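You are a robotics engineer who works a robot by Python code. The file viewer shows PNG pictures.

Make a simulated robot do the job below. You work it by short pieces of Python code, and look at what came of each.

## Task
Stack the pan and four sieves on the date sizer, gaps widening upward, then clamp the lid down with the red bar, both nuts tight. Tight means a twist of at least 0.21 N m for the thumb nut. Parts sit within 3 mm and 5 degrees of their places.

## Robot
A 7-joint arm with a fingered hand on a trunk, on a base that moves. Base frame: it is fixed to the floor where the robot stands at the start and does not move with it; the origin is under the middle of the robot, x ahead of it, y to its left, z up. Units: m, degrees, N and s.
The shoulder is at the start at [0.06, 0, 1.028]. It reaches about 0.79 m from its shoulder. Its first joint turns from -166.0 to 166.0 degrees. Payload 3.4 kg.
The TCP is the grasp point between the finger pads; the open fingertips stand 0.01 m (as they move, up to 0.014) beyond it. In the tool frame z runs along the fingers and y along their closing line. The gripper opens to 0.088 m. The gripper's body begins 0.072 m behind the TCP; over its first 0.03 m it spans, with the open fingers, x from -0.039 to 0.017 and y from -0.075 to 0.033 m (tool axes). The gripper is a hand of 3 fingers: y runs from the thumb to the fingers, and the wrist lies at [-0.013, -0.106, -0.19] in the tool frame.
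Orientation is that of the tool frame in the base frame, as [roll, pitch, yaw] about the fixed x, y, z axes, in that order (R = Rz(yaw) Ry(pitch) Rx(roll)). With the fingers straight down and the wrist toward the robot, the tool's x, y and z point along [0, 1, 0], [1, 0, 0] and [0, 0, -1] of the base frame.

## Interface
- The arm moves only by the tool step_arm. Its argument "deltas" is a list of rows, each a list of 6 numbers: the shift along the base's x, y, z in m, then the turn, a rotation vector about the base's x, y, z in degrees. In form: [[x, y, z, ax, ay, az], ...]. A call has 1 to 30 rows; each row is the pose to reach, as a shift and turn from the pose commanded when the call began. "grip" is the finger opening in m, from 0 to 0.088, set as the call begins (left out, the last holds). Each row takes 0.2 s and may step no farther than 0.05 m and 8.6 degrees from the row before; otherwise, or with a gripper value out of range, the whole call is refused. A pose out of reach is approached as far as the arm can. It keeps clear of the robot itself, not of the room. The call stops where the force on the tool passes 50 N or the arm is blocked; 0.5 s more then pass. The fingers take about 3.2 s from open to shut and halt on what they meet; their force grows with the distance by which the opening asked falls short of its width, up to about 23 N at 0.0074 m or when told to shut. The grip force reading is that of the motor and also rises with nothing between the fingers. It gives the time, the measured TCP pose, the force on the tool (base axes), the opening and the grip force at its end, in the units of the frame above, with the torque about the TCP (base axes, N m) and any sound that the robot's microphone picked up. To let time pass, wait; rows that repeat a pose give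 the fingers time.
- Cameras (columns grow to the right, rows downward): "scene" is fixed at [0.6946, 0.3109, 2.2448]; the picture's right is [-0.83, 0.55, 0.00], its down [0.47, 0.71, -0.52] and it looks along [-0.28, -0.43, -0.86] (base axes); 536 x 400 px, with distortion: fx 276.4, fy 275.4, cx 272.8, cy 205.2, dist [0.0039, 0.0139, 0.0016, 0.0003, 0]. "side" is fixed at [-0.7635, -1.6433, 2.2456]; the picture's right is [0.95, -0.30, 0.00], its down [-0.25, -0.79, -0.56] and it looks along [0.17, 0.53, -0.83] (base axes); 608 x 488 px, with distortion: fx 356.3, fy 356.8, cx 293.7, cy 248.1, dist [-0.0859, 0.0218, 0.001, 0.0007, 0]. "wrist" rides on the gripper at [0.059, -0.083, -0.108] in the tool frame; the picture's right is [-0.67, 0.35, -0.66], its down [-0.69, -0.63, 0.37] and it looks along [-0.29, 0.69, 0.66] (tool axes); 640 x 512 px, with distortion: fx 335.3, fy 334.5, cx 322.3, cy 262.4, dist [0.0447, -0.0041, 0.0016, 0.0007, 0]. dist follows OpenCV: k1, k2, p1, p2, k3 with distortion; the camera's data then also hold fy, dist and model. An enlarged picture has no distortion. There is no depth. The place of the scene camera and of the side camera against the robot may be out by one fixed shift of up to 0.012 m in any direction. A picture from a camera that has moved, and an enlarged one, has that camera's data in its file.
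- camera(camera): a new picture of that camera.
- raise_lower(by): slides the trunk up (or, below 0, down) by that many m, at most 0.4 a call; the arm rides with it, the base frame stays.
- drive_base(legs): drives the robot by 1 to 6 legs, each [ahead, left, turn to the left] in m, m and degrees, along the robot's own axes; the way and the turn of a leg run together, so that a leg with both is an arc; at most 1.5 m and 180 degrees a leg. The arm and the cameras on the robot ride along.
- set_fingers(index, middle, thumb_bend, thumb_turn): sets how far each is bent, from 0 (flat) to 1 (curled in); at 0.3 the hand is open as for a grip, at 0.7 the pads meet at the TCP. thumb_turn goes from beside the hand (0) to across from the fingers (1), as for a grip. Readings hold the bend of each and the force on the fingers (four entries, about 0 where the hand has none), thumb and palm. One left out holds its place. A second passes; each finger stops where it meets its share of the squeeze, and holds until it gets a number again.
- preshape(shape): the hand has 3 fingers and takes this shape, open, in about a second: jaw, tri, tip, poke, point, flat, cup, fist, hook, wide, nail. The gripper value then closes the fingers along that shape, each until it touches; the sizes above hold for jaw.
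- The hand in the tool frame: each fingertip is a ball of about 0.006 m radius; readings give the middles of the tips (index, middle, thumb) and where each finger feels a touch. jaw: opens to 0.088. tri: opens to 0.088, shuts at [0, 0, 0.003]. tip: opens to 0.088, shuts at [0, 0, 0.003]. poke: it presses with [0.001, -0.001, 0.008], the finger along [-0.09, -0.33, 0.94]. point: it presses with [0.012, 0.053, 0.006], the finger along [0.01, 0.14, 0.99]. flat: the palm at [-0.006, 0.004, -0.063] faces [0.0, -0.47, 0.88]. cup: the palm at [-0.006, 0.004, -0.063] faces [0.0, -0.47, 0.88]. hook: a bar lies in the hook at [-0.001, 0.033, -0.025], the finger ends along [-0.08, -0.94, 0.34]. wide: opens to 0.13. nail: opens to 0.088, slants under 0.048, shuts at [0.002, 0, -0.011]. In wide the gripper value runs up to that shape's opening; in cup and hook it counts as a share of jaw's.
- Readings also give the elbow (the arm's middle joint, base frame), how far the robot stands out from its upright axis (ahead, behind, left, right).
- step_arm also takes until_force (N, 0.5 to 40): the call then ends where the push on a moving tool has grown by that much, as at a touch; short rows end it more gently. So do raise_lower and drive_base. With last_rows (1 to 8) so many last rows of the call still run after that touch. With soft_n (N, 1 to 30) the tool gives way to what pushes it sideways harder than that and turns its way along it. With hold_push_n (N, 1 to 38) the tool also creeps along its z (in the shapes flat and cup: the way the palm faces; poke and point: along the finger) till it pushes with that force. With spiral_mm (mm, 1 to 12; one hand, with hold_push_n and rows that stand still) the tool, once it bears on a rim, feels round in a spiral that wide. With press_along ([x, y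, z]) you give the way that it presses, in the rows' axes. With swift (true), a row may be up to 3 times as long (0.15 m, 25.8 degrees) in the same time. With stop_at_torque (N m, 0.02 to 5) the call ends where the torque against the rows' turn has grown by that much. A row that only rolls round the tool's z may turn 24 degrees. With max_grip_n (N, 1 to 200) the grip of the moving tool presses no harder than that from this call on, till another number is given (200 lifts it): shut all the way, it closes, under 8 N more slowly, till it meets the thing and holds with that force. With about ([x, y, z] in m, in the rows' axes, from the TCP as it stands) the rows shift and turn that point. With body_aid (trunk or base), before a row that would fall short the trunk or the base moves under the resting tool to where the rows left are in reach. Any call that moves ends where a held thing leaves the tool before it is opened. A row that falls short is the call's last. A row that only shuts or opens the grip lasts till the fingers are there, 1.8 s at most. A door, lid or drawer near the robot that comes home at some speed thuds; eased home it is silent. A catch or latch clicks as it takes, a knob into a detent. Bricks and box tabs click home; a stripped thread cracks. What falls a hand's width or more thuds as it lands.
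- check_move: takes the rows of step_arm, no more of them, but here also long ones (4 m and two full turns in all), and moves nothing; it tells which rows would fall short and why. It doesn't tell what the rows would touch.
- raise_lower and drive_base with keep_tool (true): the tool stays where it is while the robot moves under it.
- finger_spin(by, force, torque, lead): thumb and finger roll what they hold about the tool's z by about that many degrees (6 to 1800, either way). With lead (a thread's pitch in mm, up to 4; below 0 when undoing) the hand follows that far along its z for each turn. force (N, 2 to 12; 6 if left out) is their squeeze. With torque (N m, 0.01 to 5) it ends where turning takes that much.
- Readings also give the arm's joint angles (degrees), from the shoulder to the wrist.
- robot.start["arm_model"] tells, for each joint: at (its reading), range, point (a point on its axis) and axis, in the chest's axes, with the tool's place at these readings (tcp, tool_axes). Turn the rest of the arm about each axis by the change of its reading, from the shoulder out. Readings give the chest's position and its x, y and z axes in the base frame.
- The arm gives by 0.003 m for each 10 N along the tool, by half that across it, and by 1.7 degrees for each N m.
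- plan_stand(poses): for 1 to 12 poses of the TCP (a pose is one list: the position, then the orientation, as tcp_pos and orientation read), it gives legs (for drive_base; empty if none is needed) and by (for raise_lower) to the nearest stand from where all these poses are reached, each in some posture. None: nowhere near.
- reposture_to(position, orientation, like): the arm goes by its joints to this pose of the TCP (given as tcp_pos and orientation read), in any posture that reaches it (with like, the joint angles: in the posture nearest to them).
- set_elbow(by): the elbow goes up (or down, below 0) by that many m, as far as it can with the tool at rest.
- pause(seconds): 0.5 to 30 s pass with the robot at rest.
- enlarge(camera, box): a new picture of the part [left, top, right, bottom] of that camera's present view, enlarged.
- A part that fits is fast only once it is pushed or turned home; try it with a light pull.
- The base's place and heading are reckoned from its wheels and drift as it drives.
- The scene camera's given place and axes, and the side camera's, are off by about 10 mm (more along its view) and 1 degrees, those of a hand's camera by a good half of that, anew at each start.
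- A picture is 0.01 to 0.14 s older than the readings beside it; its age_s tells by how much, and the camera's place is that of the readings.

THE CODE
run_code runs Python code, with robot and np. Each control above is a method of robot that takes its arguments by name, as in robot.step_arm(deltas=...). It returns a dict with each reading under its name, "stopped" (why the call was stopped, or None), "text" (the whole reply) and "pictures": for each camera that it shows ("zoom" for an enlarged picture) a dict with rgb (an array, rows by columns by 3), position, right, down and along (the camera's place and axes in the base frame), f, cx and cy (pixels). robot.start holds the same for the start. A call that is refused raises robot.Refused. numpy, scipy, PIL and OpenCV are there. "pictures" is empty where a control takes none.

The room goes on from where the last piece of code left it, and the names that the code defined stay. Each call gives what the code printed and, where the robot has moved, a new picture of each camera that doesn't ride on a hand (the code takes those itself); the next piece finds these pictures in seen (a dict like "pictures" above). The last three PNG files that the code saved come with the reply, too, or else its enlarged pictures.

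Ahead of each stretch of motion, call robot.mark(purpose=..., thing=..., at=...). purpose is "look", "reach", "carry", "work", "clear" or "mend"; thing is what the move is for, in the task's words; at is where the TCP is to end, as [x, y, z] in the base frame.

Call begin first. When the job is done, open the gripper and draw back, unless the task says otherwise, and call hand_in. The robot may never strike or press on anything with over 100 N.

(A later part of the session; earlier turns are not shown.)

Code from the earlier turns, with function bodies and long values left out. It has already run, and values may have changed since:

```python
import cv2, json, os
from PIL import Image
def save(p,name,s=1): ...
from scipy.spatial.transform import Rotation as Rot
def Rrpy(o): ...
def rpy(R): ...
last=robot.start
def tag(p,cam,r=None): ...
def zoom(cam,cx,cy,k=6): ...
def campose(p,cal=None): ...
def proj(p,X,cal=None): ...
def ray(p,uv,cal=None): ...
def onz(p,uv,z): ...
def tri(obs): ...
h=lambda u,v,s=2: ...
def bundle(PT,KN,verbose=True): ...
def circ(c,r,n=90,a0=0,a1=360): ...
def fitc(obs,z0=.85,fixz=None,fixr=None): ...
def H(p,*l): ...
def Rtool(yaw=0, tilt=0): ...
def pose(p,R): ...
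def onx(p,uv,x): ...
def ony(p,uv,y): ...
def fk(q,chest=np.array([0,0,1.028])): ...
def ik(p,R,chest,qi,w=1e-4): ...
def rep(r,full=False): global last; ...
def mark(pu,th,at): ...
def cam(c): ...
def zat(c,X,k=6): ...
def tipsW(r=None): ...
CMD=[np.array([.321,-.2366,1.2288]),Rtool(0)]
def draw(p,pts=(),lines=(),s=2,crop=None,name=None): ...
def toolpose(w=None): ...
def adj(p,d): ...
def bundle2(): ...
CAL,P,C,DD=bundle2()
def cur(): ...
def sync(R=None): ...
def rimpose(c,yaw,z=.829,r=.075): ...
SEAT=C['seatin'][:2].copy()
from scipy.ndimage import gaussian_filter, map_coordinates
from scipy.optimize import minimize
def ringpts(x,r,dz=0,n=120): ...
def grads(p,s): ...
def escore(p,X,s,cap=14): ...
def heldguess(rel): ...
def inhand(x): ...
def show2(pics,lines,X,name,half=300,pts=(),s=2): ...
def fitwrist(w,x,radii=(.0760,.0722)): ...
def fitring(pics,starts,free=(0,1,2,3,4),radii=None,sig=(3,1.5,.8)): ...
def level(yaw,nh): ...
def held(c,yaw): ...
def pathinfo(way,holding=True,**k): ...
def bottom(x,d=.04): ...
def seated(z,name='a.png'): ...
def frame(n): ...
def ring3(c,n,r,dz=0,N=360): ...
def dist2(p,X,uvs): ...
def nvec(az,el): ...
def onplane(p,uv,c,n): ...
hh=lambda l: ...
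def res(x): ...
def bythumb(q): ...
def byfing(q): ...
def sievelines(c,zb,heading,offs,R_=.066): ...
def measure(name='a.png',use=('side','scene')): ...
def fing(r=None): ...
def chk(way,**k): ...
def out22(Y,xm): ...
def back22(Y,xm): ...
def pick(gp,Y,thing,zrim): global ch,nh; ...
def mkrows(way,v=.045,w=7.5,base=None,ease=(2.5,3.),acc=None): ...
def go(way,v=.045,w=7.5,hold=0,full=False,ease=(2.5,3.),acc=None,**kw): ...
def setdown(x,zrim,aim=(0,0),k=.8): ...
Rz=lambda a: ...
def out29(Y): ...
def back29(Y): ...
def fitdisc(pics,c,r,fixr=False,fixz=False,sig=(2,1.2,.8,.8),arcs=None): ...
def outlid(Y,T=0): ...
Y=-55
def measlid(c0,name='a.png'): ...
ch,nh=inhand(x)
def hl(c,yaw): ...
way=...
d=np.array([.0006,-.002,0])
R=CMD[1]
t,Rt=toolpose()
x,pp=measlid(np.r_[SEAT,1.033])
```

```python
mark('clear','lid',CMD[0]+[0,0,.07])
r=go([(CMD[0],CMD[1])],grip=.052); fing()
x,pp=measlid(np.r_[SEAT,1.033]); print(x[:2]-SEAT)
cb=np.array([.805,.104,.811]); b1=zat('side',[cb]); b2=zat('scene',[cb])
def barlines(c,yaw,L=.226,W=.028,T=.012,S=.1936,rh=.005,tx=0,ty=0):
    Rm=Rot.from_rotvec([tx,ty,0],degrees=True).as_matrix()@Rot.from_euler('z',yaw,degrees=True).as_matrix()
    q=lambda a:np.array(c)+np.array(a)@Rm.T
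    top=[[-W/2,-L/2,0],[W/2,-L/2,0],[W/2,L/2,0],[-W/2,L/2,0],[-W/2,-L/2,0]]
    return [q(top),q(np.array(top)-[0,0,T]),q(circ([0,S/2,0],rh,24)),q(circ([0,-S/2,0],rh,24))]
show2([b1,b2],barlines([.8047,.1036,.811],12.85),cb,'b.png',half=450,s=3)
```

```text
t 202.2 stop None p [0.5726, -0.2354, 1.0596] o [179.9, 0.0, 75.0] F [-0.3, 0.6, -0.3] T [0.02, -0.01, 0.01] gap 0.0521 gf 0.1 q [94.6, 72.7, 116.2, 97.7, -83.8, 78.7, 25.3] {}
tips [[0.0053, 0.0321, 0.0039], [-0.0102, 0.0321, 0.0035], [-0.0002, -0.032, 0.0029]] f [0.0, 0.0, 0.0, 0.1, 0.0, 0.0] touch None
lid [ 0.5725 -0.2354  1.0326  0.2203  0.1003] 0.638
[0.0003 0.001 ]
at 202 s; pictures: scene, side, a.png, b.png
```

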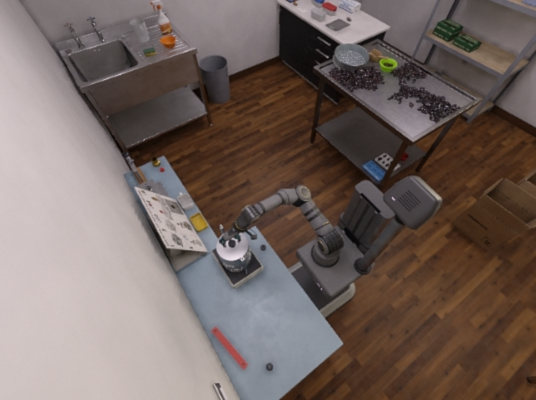

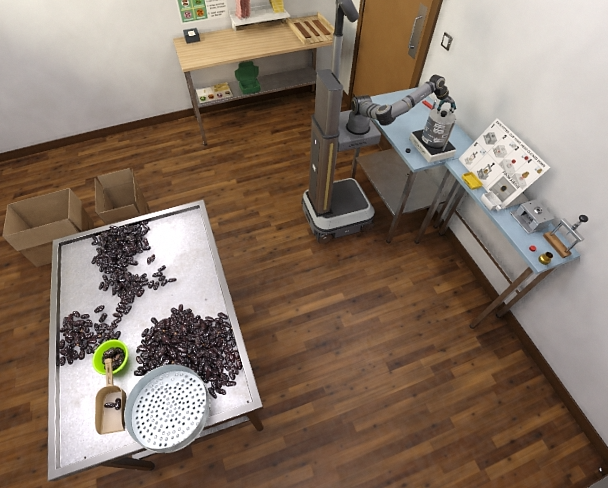

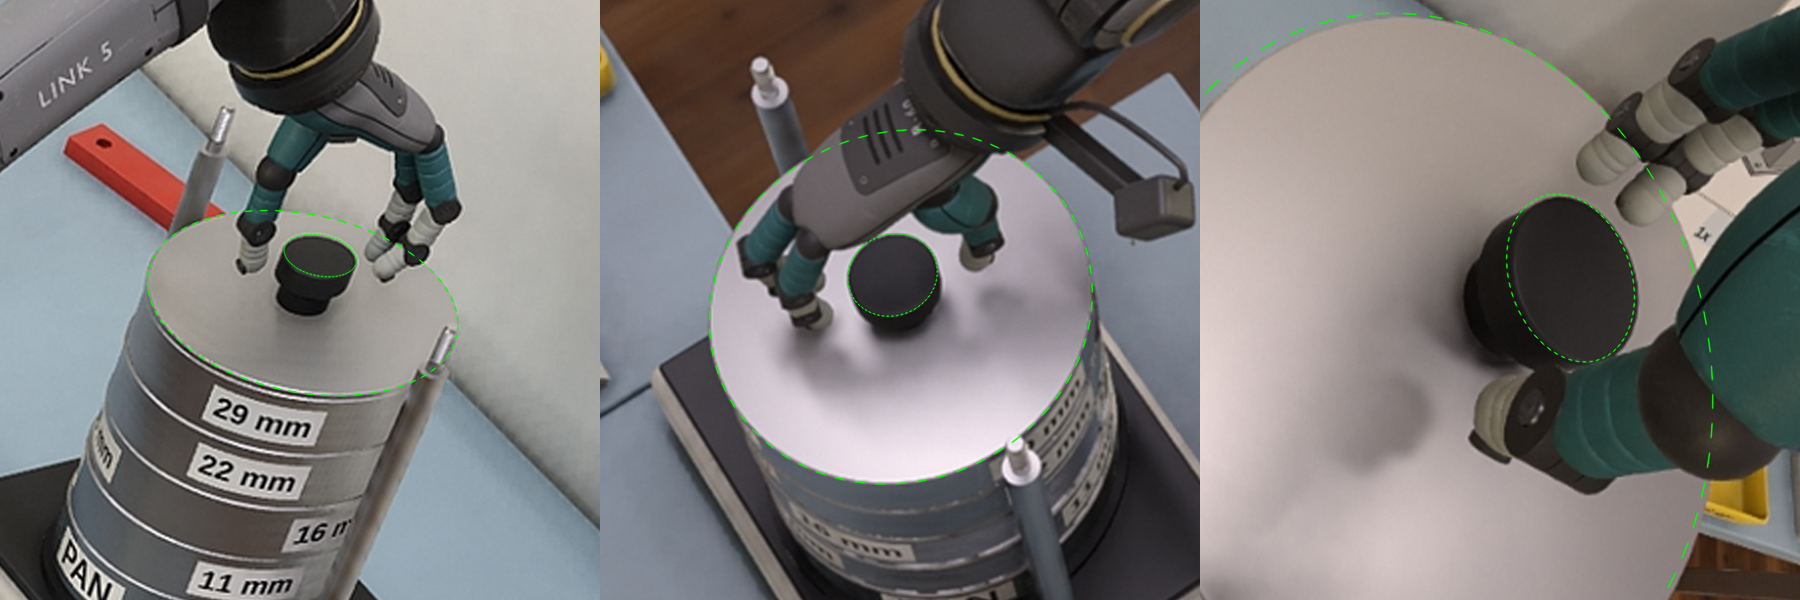

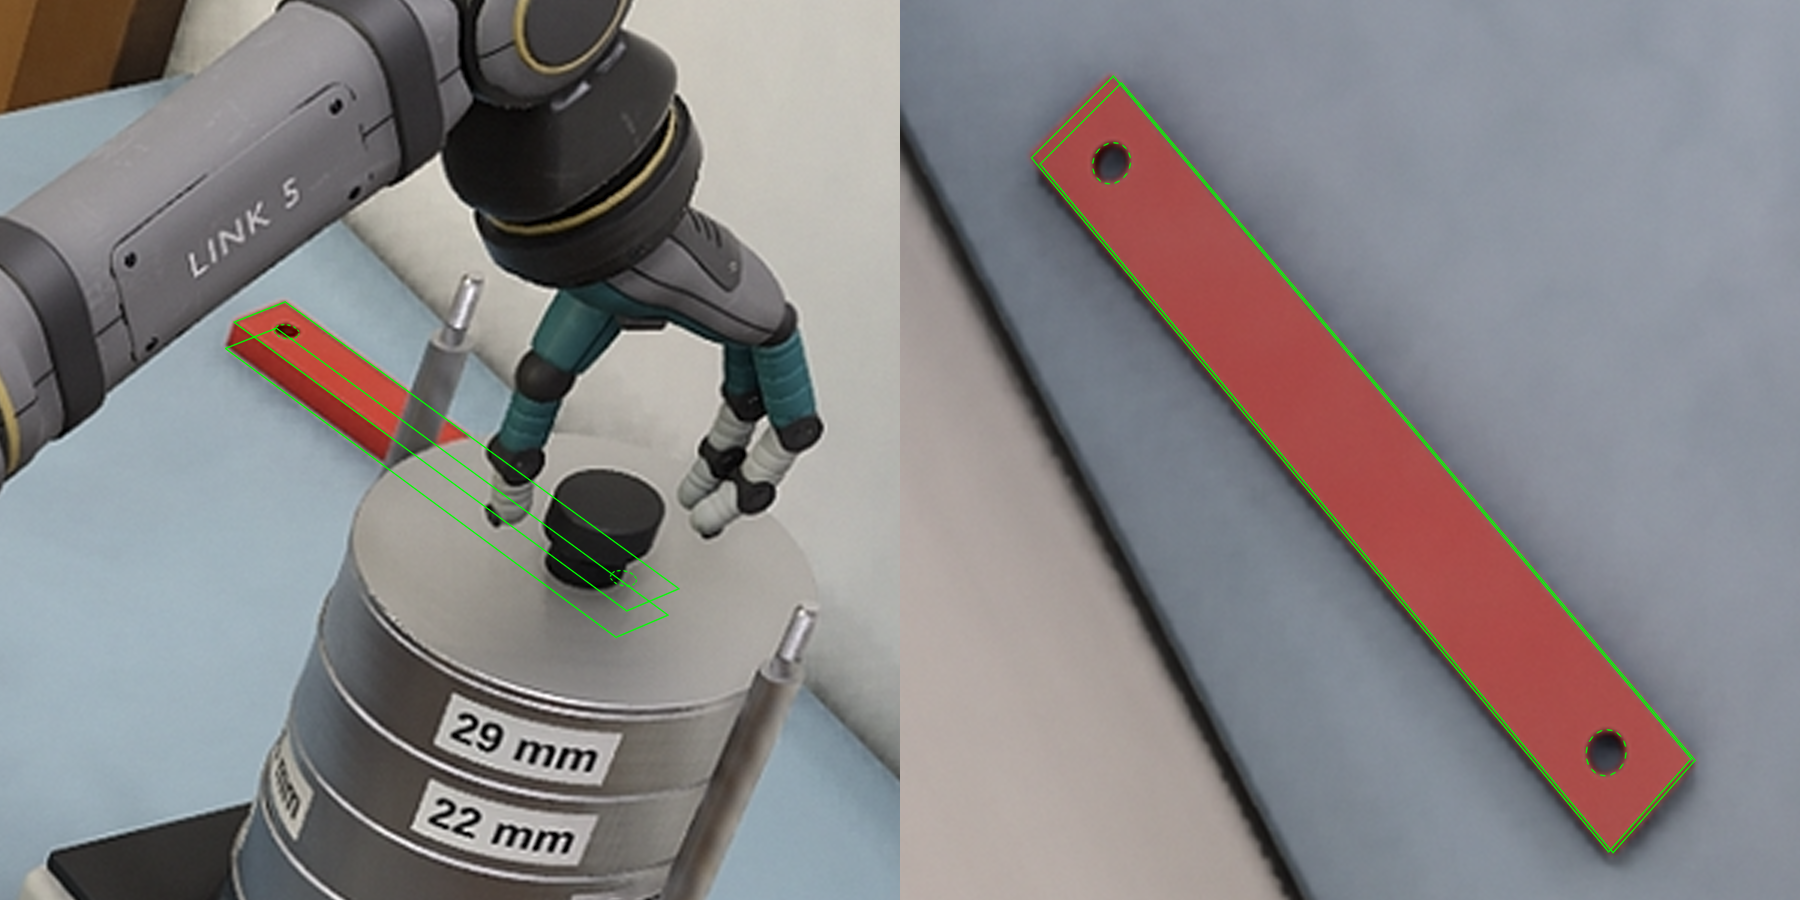

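```python
u0=proj(b2,cb)[0]
for (u,v) in [(1010,330),(1150,600),(1280,860)]:
    print(onz(b2,u0+(np.array([u-1350,v-450]))/3,.7985))
print(last['elbow'] if 'elbow' in last else [k for k in last])
YB=12.85; Rb=Rtool(YB,0); gb=np.array([.8047,.1036,.8105])+Rb@[.001,0,0]
p1=sync(Rtool(-15,0))
way=[(p1+[0,0,.045],Rtool(-15,0)),([.625,-.19,1.135],Rtool(-9,0)),([.71,-.05,1.10],Rtool(2,0)),([.785,.08,.97],Rtool(11,0)),(gb+[-.002,-.002,.08],Rb),(gb+[0,0,.018],Rb)]
pathinfo(way+[(gb,Rb)],holding=False)
```

```text
[0.8678 0.0289 0.7985]
[0.8652 0.1048 0.7985]
[0.8639 0.1737 0.7985]
[0.181, -0.2444, 1.1195]
tcp | load-post, hand-post, wrist-shoulder
[[ 0.572 -0.236  1.059  9.     0.059  0.429]
 [ 0.572 -0.236  1.076  9.     0.06   0.438]
 [ 0.575 -0.235  1.111  9.     0.063  0.458]
 [ 0.604 -0.21   1.13   9.     0.057  0.481]
 [ 0.634 -0.179  1.135  9.     0.057  0.495]
 [ 0.658 -0.143  1.129  9.     0.065  0.499]
 [ 0.679 -0.107  1.12   9.     0.085  0.502]
 [ 0.699 -0.07   1.108  9.     0.113  0.506]
 [ 0.719 -0.035  1.092  9.     0.135  0.512]
 [ 0.737 -0.002  1.07   9.     0.145  0.516]
 [ 0.754  0.028  1.043  9.     0.157  0.519]
 [ 0.769  0.054  1.012  9.     0.16   0.524]
 [ 0.782  0.076  0.978  9.     0.165  0.528]
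 [ 0.794  0.092  0.939  9.     0.171  0.533]
 [ 0.802  0.102  0.897  9.     0.178  0.535]
 [ 0.804  0.104  0.854  9.     0.181  0.535]
 [ 0.804  0.105  0.825  9.     0.181  0.535]
 [ 0.804  0.105  0.811  9.     0.181  0.536]]
min [9.     0.0541 0.4289]
17 rows: every row is in reach
at 202 s; pictures: scene, side
```

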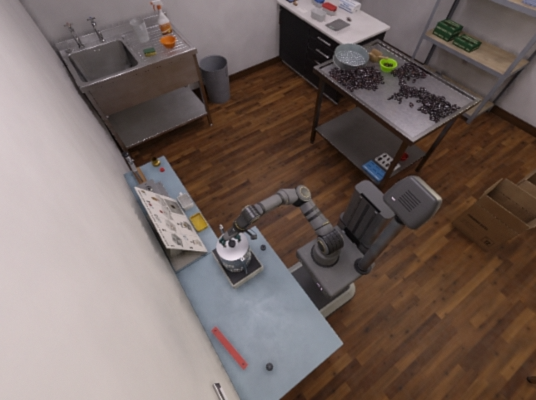

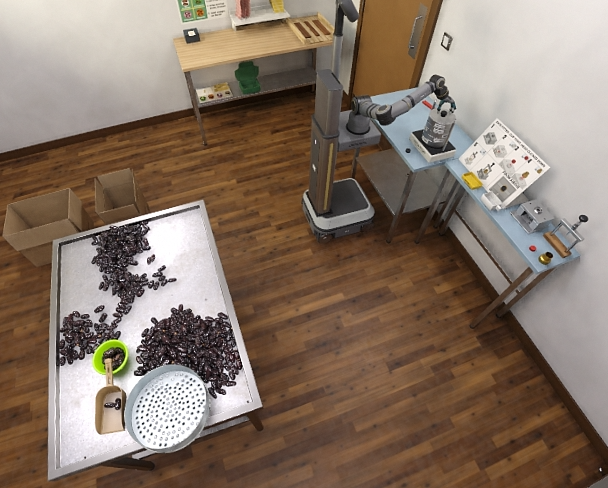

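```python
mark('reach','red bar',gb)
r=go(way,ease=(2.5,5),grip=.046); fing(); t,Rt=toolpose(); print(t,CMD[0],last['elbow'])
pp=[zat('side',[cb]),zat('scene',[cb]),cam('wrist')]
show2(pp,barlines([.8047,.1036,.811],12.85,L=.228),cb,'a.png')
```

```text
t 206.8 stop None p [0.8063, 0.1064, 0.8278] o [179.9, 0.2, 102.9] F [0.0, 0.3, -0.3] T [0.0, -0.03, 0.0] gap 0.0459 gf 0.0 q [22.9, 86.6, 82.2, 56.2, -98.6, 51.2, 26.2] {}
tips [[0.0052, 0.029, 0.0039], [-0.0093, 0.0291, 0.0028], [-0.0003, -0.029, 0.0029]] f [0.0, 0.0, 0.0, 0.1, 0.0, 0.0] touch None
[0.8063 0.1053 0.8274] [0.8045 0.1046 0.8285] [0.4283, -0.0697, 1.0387]
at 207 s; pictures: scene, side, a.png
```

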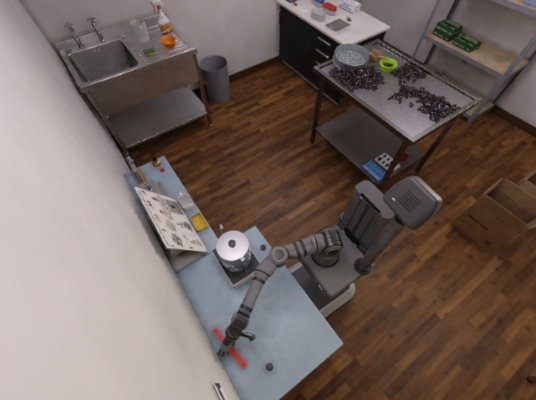

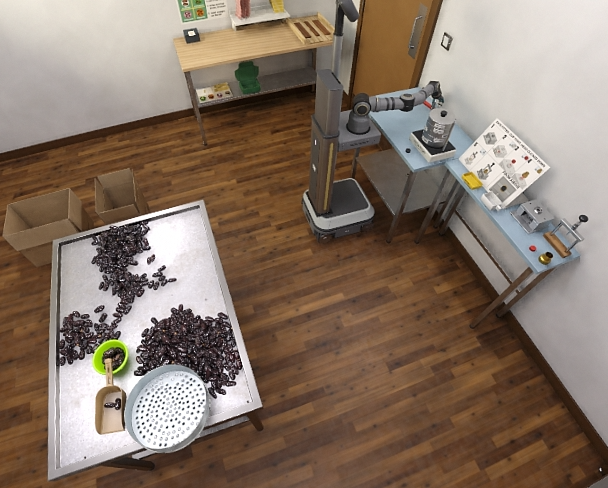

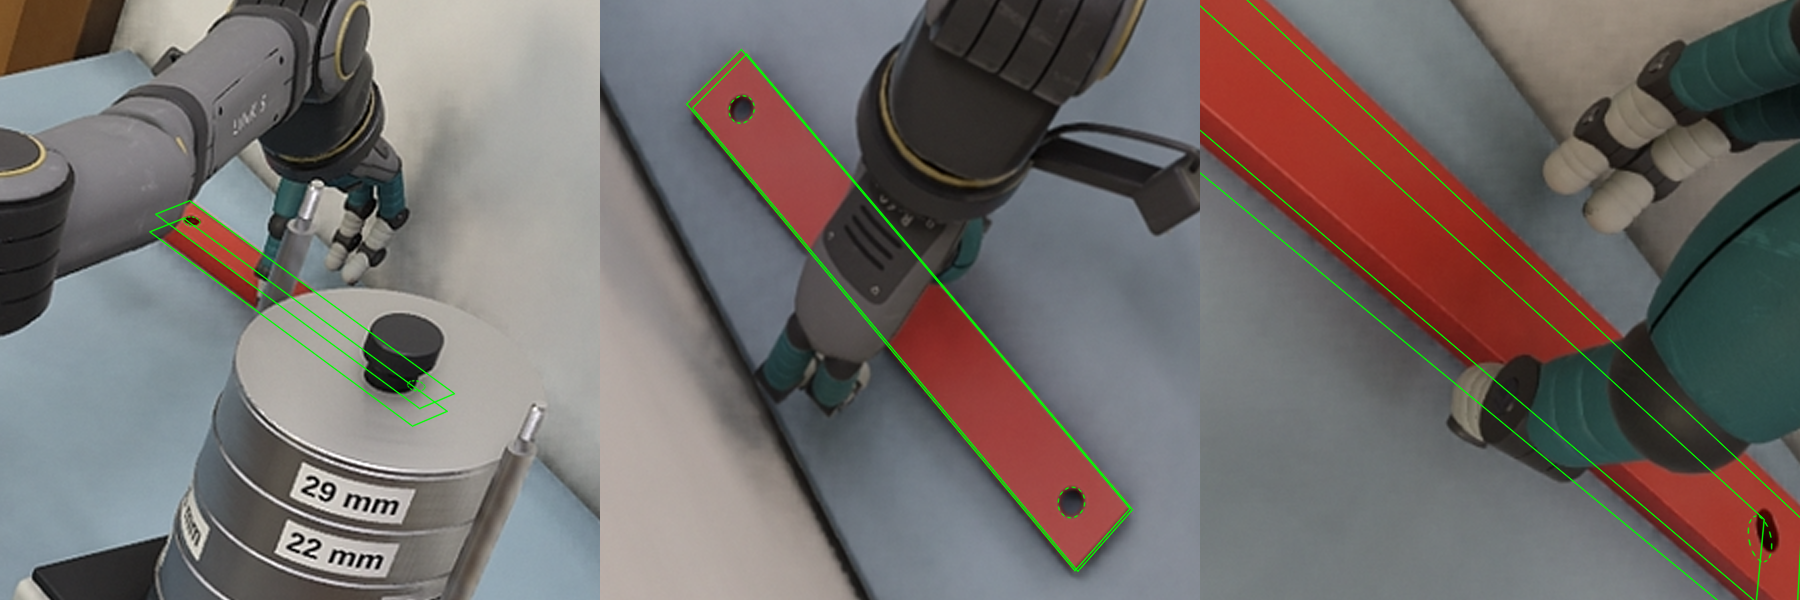

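```python
def dens(L,n=24): 
    return np.vstack([np.linspace(L[i],L[i+1],max(3,int(np.linalg.norm(L[i+1]-L[i])/.003)),endpoint=False) for i in range(len(L)-1)]+[L[-1:]])
def bl(x,**k):
    L=barlines(x[:3],x[5],L=.228,tx=x[3],ty=x[4],**k); return [dens(L[0]),dens(L[1]),L[2],L[3]]
w=cam('wrist'); print(toolpose(w)[0])
draw(w,tipsW(),bl(np.array([.8047,.1036,.811,0,0,12.85])),name='a.png');
```

```text
[0.8063 0.1053 0.8274]
at 207 s; pictures: a.png
```

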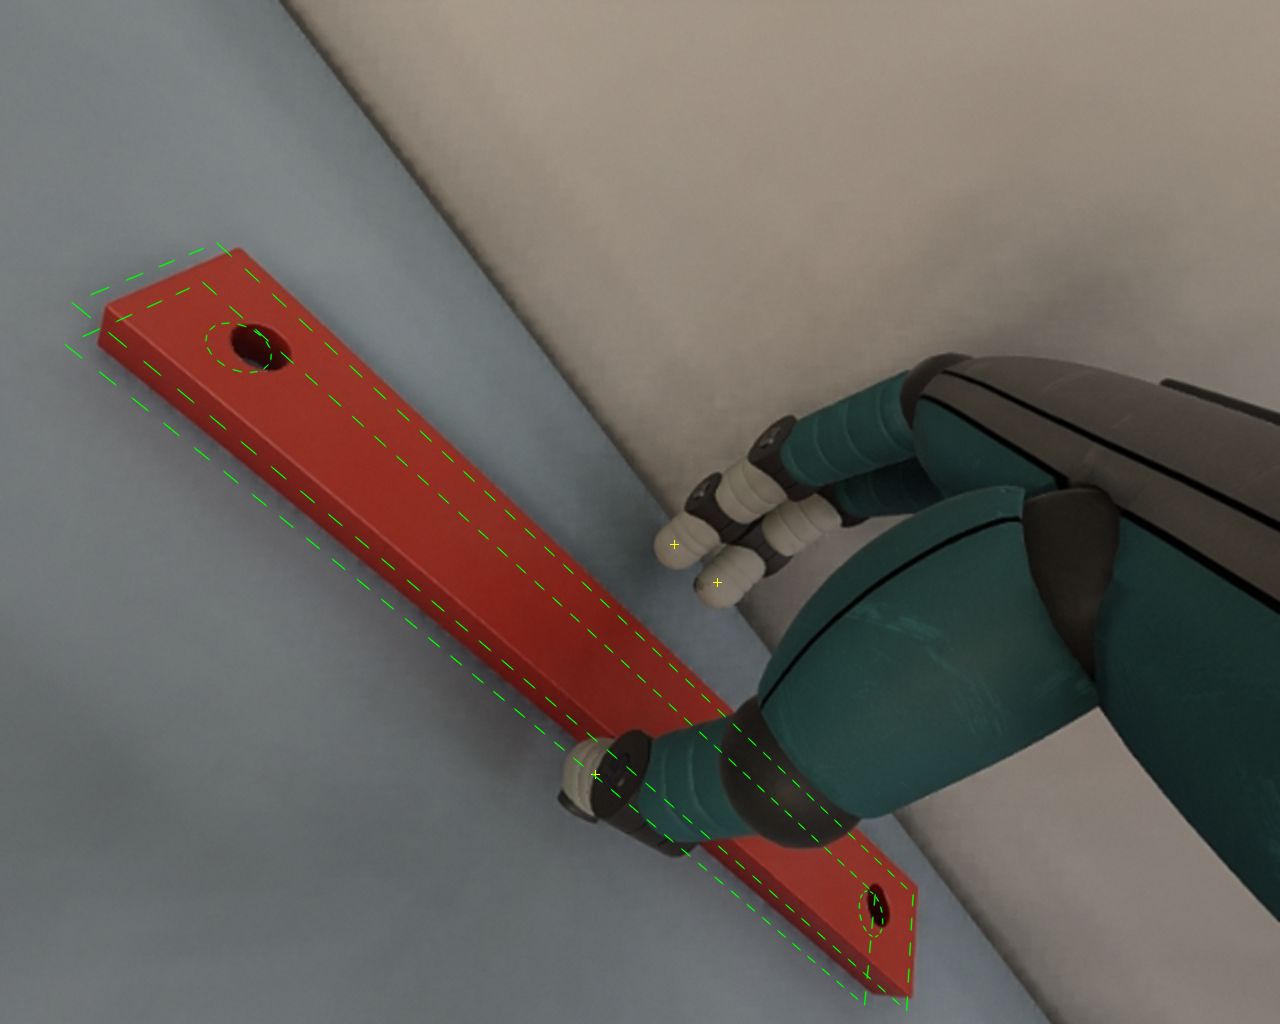

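```python
from scipy.optimize import least_squares
def barpts(x,L=.228,W=.028,T=.012,S=.1936):
    Rm=Rot.from_rotvec([x[3],x[4],0],degrees=True).as_matrix()@Rot.from_euler('z',x[5],degrees=True).as_matrix()
    return x[:3]+np.array([[W/2,L/2,0],[-W/2,L/2,0],[W/2,-L/2,0],[-W/2,-L/2,0],[0,S/2,0],[0,-S/2,0],[-W/2,L/2,-T],[-W/2,-L/2,-T]])@Rm.T
uv=np.array([h(*a) for a in [(239,246),(105,305),(918,886),(913,996),(262,346),(878,906),(98,345),(870,991)]])
x0=np.array([.8047,.1036,.811,0,0,12.85])
m=least_squares(lambda d:(proj(w,barpts(np.r_[d[:3],0,0,d[3]],L=d[4],W=d[5],T=d[6]))-uv).ravel(),np.r_[x0[:3],12.85,.228,.028,.012],x_scale=[.001]*3+[1]+[.001]*3); print(m.x,m.fun)
m2=least_squares(lambda d:(proj(w,barpts(d))-uv).ravel(),x0,x_scale=[.001]*3+[1]*3); print(m2.x,m2.fun)
```

```text
[ 0.808   0.1024  0.8117 12.9544  0.2268  0.0272  0.0121] [ 0.0058  0.2528  0.6586 -0.4286 -0.0036  0.0954 -0.253   0.2966 -0.4258  0.1407  0.2001 -0.8997 -0.4173  0.1837  0.2235  0.3675]
[ 0.8087  0.1029  0.8107 -0.2296 -1.015  12.6605] [ 0.575  -0.2392 -0.2089 -0.1147  0.6815 -0.4999 -0.5697  1.0024  0.1966  0.6342 -0.4537 -1.6913 -0.3429  0.0016  0.2158  0.7277]
at 207 s; pictures: none, as the robot has not moved
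```

```python
g=CMD[0]+[.0016,-.0017,-.0168]
r=go([(g,Rb)],v=.005,ease=(1,2),until_force=3); fing(); print(toolpose()[0])
if not r['stopped']:
    r=go([(g,Rb)],grip=.012,max_grip_n=14,hold=1); fing()
w=cam('wrist'); print(toolpose(w)[0])
draw(w,tipsW(),bl(np.r_[m.x[:3],0,0,m.x[3]]),name='a.png');
```

```text
t 208.1 stop None p [0.8066, 0.103, 0.8097] o [180.0, 0.2, 102.9] F [-0.3, 1.1, 0.0] T [0.0, -0.01, 0.01] gap 0.0459 gf 0.1 q [22.6, 88.1, 80.9, 55.3, -99.0, 49.3, 26.1] {}
tips [[0.0052, 0.029, 0.0039], [-0.0093, 0.0291, 0.0028], [-0.0003, -0.029, 0.0029]] f [0.1, 0.1, 0.1, 0.1, 0.0, 0.0] touch None
[0.8063 0.1031 0.809 ]
t 209.5 stop None p [0.8069, 0.1033, 0.8095] o [179.9, 0.2, 102.9] F [-1.0, 0.3, -0.3] T [0.02, -0.04, 0.03] gap 0.0212 gf 13.9 q [22.5, 88.1, 80.8, 55.3, -99.0, 49.2, 26.1] {}
tips [[0.0047, 0.0165, 0.0039], [-0.0086, 0.0179, 0.0026], [0.0, -0.0178, 0.003]] f [8.6, 4.2, 0.1, 0.1, 12.8, 0.1] touch [[0.0045, 0.0136, 0.0036], [-0.0094, 0.0135, 0.0032], [0.0, -0.0138, 0.0028]]
[0.8066 0.1033 0.8088]
at 210 s; pictures: scene, side, a.png
```

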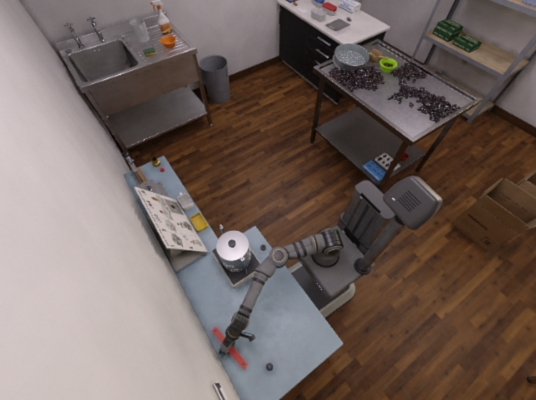

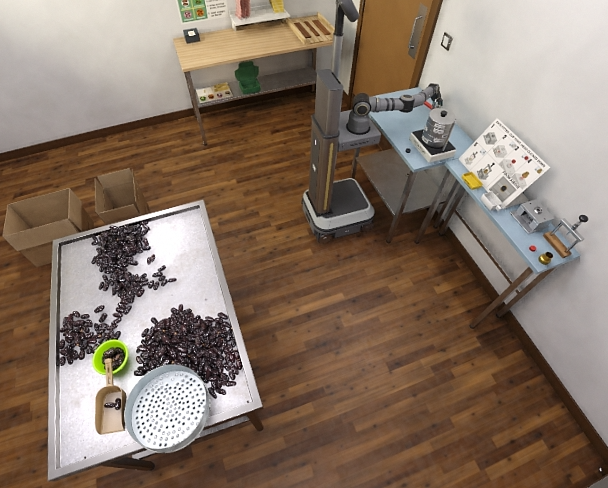

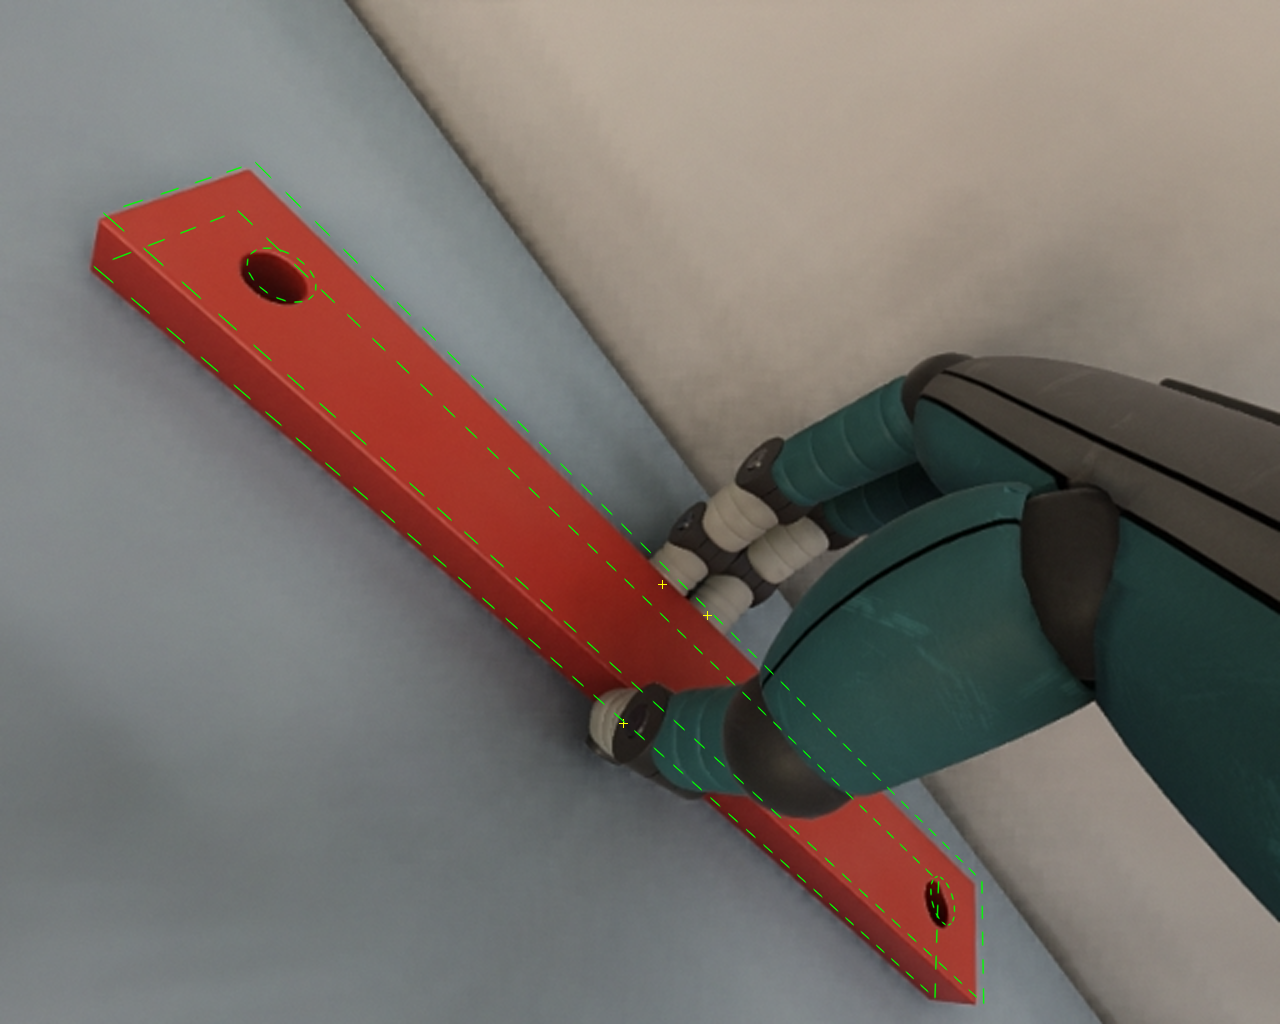

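```python
mark('carry','red bar',[*SEAT,1.069])
r=go([(CMD[0]+[-.002,0,.015],Rb),(CMD[0]+[-.012,-.004,.045],Rb)],v=.014,ease=(4,2)); fing()
def redness(p):
    a=p['rgb'].astype(float); return 255*(a[...,0]-.5*(a[...,1]+a[...,2]))/(a.sum(2)/1.5+20)
from scipy.ndimage import gaussian_filter
def rscore(p,X,s,cap=25):
    key=('rg',s)
    if key not in p:
        g=redness(p); p[key]=(gaussian_filter(g,s,order=(0,1))*s,gaussian_filter(g,s,order=(1,0))*s)
    gx,gy=p[key]; u=proj(p,X); t=np.diff(u,axis=0); t/=np.linalg.norm(t,axis=1)[:,None]+1e-9; m_=(u[1:]+u[:-1])/2; c=[m_[:,1],m_[:,0]]
    g=map_coordinates(gx,c,order=1)*t[:,1]-map_coordinates(gy,c,order=1)*t[:,0]
    return np.tanh(np.abs(g)/cap).mean()
from scipy.spatial import ConvexHull
BL,BW,BT=.2274,.0276,.012
def barR(x): return Rot.from_rotvec([x[3],x[4],0],degrees=True).as_matrix()@Rot.from_euler('z',x[5],degrees=True).as_matrix()
BOX=np.array([[a*BW/2,b*BL/2,c] for a in(-1,1) for b in(-1,1) for c in(0,-BT)])
HOL=[circ([0,s*.0968,0],.0049,24) for s in(1,-1)]
def fitbar(pics,x0,sig=(6,3,1.5,.9,.9)):
    x=np.array(x0,float); sc=np.array([.001]*3+[.6,2,.6])
    for s in sig:
        sil=[dens(BOX[np.r_[(v:=ConvexHull(proj(p,x[:3]+BOX@barR(x).T)).vertices),v[0]]]) for p in pics]
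        def f(d):
            y=x+d*sc; Rm=barR(y)
            return -np.mean([rscore(p,y[:3]+S@Rm.T,s,60)+.15*sum(escore(p,y[:3]+Hh@Rm.T,min(s,3)) for Hh in HOL) for p,S in zip(pics,sil)])
        m_=minimize(f,np.zeros(6),method='Nelder-Mead',options=dict(initial_simplex=np.vstack([np.zeros(6),np.eye(6)*s/2]),xatol=.02,fatol=1e-5)); x+=m_.x*sc
    return x,round(-m_.fun,3)
w=cam('wrist'); t,Rt=toolpose(w); print(t)
xb,sc_=fitbar([w],np.r_[t+[0,-.001,.003],0,0,12.9]); print(xb,sc_,(xb[:3]-t)@Rt)
draw(w,tipsW(),bl(xb),name='a.png');
```

```text
t 211.3 stop None p [0.7949, 0.1009, 0.8583] o [180.0, 0.2, 102.9] F [0.1, 0.0, -0.5] T [0.02, 0.0, 0.02] gap 0.0212 gf 13.5 q [26.6, 83.5, 84.2, 62.0, -98.1, 54.2, 27.8] {}
tips [[0.0054, 0.0169, 0.0029], [-0.0089, 0.0174, 0.0028], [0.0, -0.0178, 0.003]] f [9.3, 4.2, 0.0, 0.0, 13.4, 0.0] touch [[0.0055, 0.0136, 0.0022], [-0.0095, 0.0134, 0.0026], [-0.0001, -0.0143, 0.0024]]
[0.7955 0.1    0.8568]
[ 0.796   0.1003  0.8579 -0.7379  0.4665 12.534 ] 0.744 [ 0.0002  0.0006 -0.0011]
at 211 s; pictures: scene, side, a.png
```

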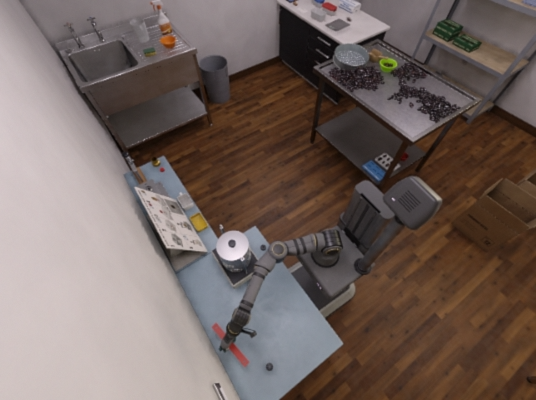

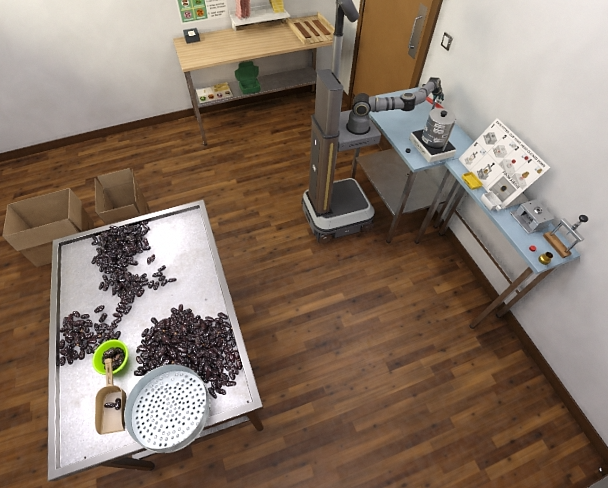

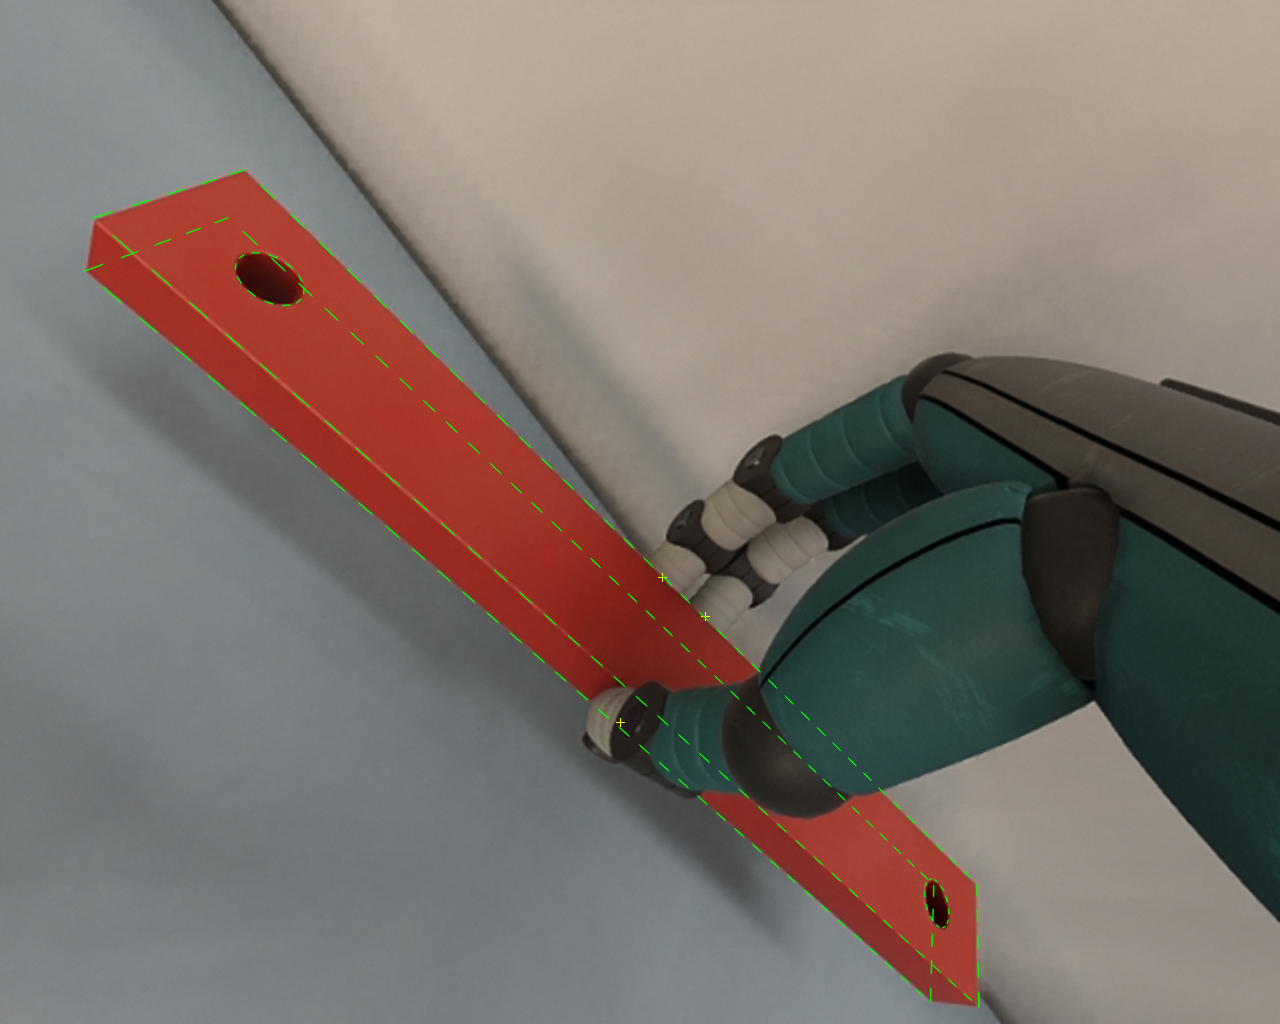

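```python
print(P['pLt'],P['pRt'],P['pLs'],P['pRs'])
sync(Rb); Rs=Rtool(2.4,0)
way=[([.765,.055,.98],Rtool(11,0)),([.685,-.09,1.115],Rtool(6.5,0)),([.595,-.212,1.128],Rtool(3,0)),([SEAT[0]-.0005,SEAT[1],1.112],Rs),([SEAT[0]-.0005,SEAT[1],1.102],Rs)]
assert chk(way)
r=go(way,ease=(3,5),acc=.01); fing()
def measbar(x0=None,name='a.png'):
    w=cam('wrist'); t,Rt=toolpose(w)
    if x0 is None: x0=np.r_[t+[0,0,.001],0,0,2.1]
    c=np.r_[SEAT,1.08]; pp=[zat('side',[c]),zat('scene',[c]),w]
    xw,s1=fitbar([w],x0); xf,s2=fitbar(pp[:2],xw,sig=(3,1.5,.9,.9)); print('tool',t,'cmd',CMD[0]); print('wrist',xw,s1,'\nfixed',xf,s2)
    show2(pp[:2],bl(xf),c,name,half=450,s=3,pts=[P['pLt'],P['pRt']]); draw(w,[P['pLt'],P['pRt'],P['pLs'],P['pRs']],bl(xw),name='b.png')
    return xw,xf,pp
xw,xf,pp=measbar()
```

```text
[ 0.5687 -0.1397  1.08  ] [ 0.5759 -0.3332  1.0801] [ 0.5687 -0.1397  1.0579] [ 0.576  -0.3331  1.0579]
15 rows: every row is in reach
t 216.0 stop None p [0.571, -0.2365, 1.1023] o [179.7, 0.2, 92.4] F [0.0, 0.0, -2.1] T [-0.01, -0.01, 0.0] gap 0.0212 gf 13.9 q [90.4, 72.1, 120.6, 85.3, -73.8, 83.4, 2.1] {}
tips [[0.0054, 0.0169, 0.0029], [-0.0089, 0.0174, 0.0028], [0.0, -0.0178, 0.003]] f [9.1, 4.5, 0.0, 0.1, 13.5, 0.1] touch [[0.0059, 0.0134, 0.0025], [-0.0089, 0.0129, 0.0027], [-0.0004, -0.0152, 0.0028]]
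tool [ 0.5714 -0.2376  1.1015] cmd [ 0.5717 -0.2364  1.102 ]
wrist [ 0.5721 -0.2374  1.1026 -0.5435  0.3296  2.0914] 0.745 
fixed [ 0.5693 -0.2369  1.1035 -0.59    2.5678  2.1271] 0.679
at 216 s; pictures: scene, side, a.png, b.png
```

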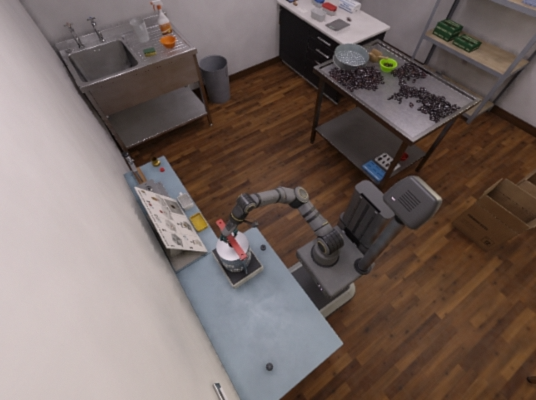

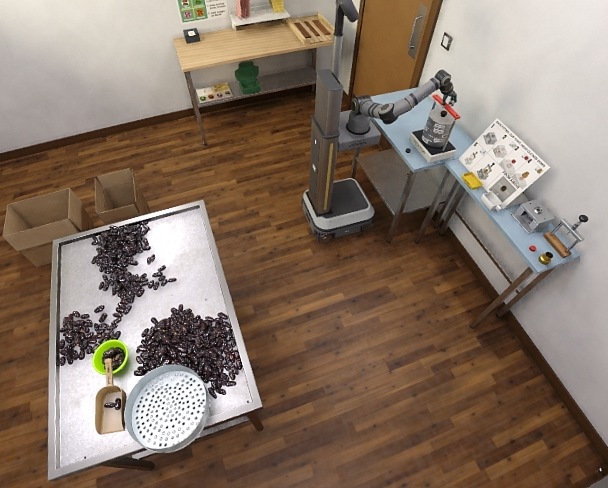

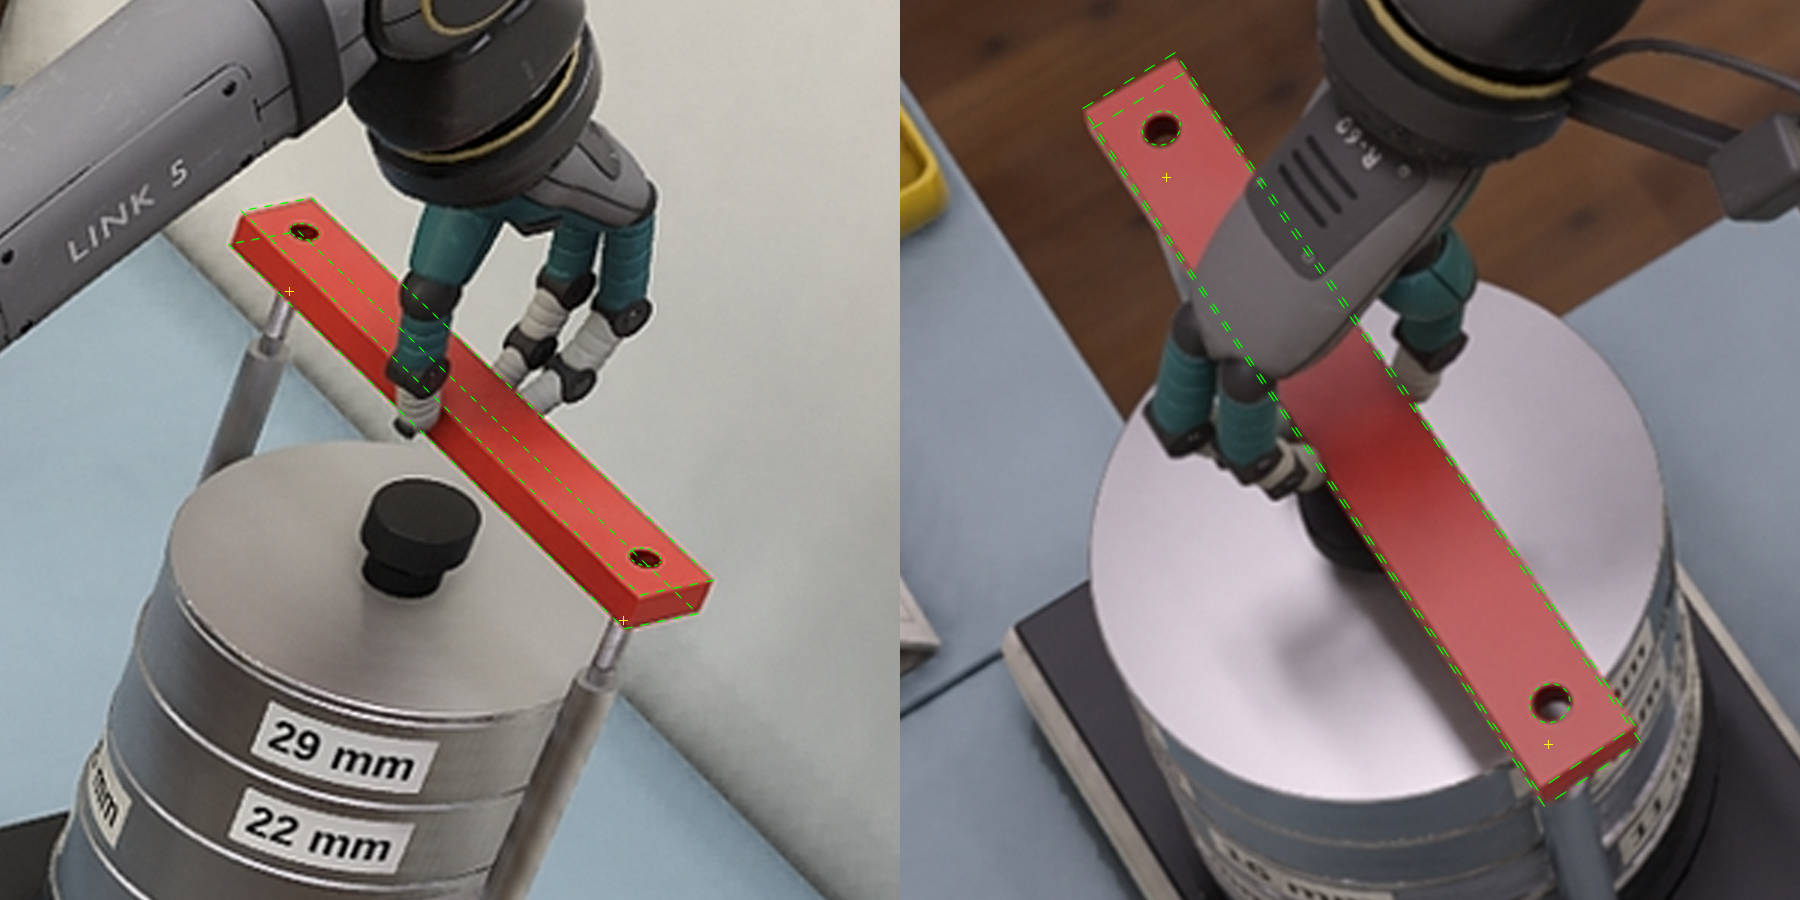

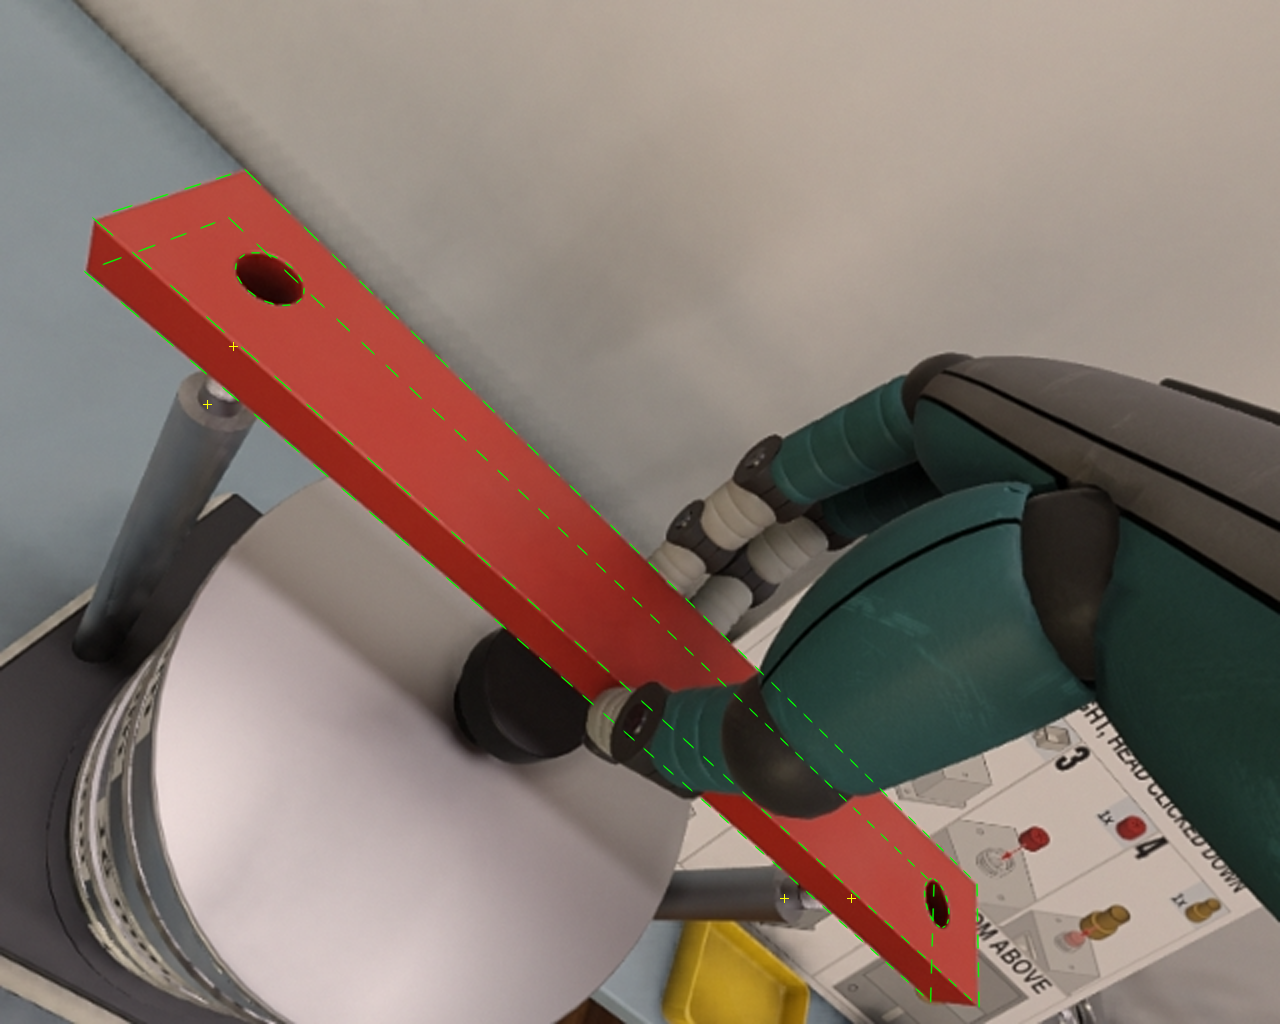

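```python
def cylsil(p,c,r,z0,z1,n=30):
    Cc,_=campose(p); d=np.array(c[:2])-Cc[:2]; D=np.linalg.norm(d); d/=D; l=np.array([-d[1],d[0]]); a=r/D
    return [np.c_[np.tile(c[:2]-d*r*a+s*l*r*np.sqrt(1-a*a),(n,1)),np.linspace(z0,z1,n)] for s in(1,-1)],l
def latfit(p,c,r,z0,z1,rng=.005):
    _,l=cylsil(p,c,r,z0,z1); os=np.arange(-rng,rng,.0001)
    sc=[np.mean([escore(p,L,.9,cap=20) for L in cylsil(p,c[:2]+o*l,r,z0,z1)[0]]) for o in os]
    return os[np.argmax(sc)],l,round(max(sc),2)
ims=[]
for p,xx in zip(pp,(xf,xf,xw)):
    hs=barpts(xx)[4:6]
    for hh,nm in zip(hs,'LR'):
        o,l,s_=latfit(p,hh,.007,1.0 if p['cam']!='side' else 1.02,1.052); print(p['cam'],nm,'post - hole',round(o,4),l,s_)
        X=np.r_[hh[:2],1.065]; ln=cylsil(p,hh[:2]+o*l,.007,1.0,1.058)[0]+[dens(np.array([hh,np.r_[hh[:2],1.]]))]+[circ(np.r_[hh[:2]+o*l,1.058],.007,24)]
        s=6 if p['cam']!='wrist' else 3; im=draw(p,[],ln,s=s); u=(proj(p,X)[0]*s).astype(int); im=cv2.copyMakeBorder(im,250,250,250,250,0); ims.append(im[u[1]:u[1]+500,u[0]:u[0]+500])
Image.fromarray(np.vstack([np.hstack(ims[0::2]),np.hstack(ims[1::2])])).save('a.png')
```

```text
side L post - hole -0.0021 [-0.7502  0.6612] 0.86
side R post - hole -0.0017 [-0.7009  0.7132] 0.54
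scene L post - hole 0.0026 [ 0.9624 -0.2715] 0.25
scene R post - hole 0.0033 [ 0.9832 -0.1827] 0.3
wrist L post - hole -0.0009 [-0.4568  0.8895] 0.66
wrist R post - hole 0.002 [0.8649 0.5019] 0.72
at 216 s; pictures: a.png
```

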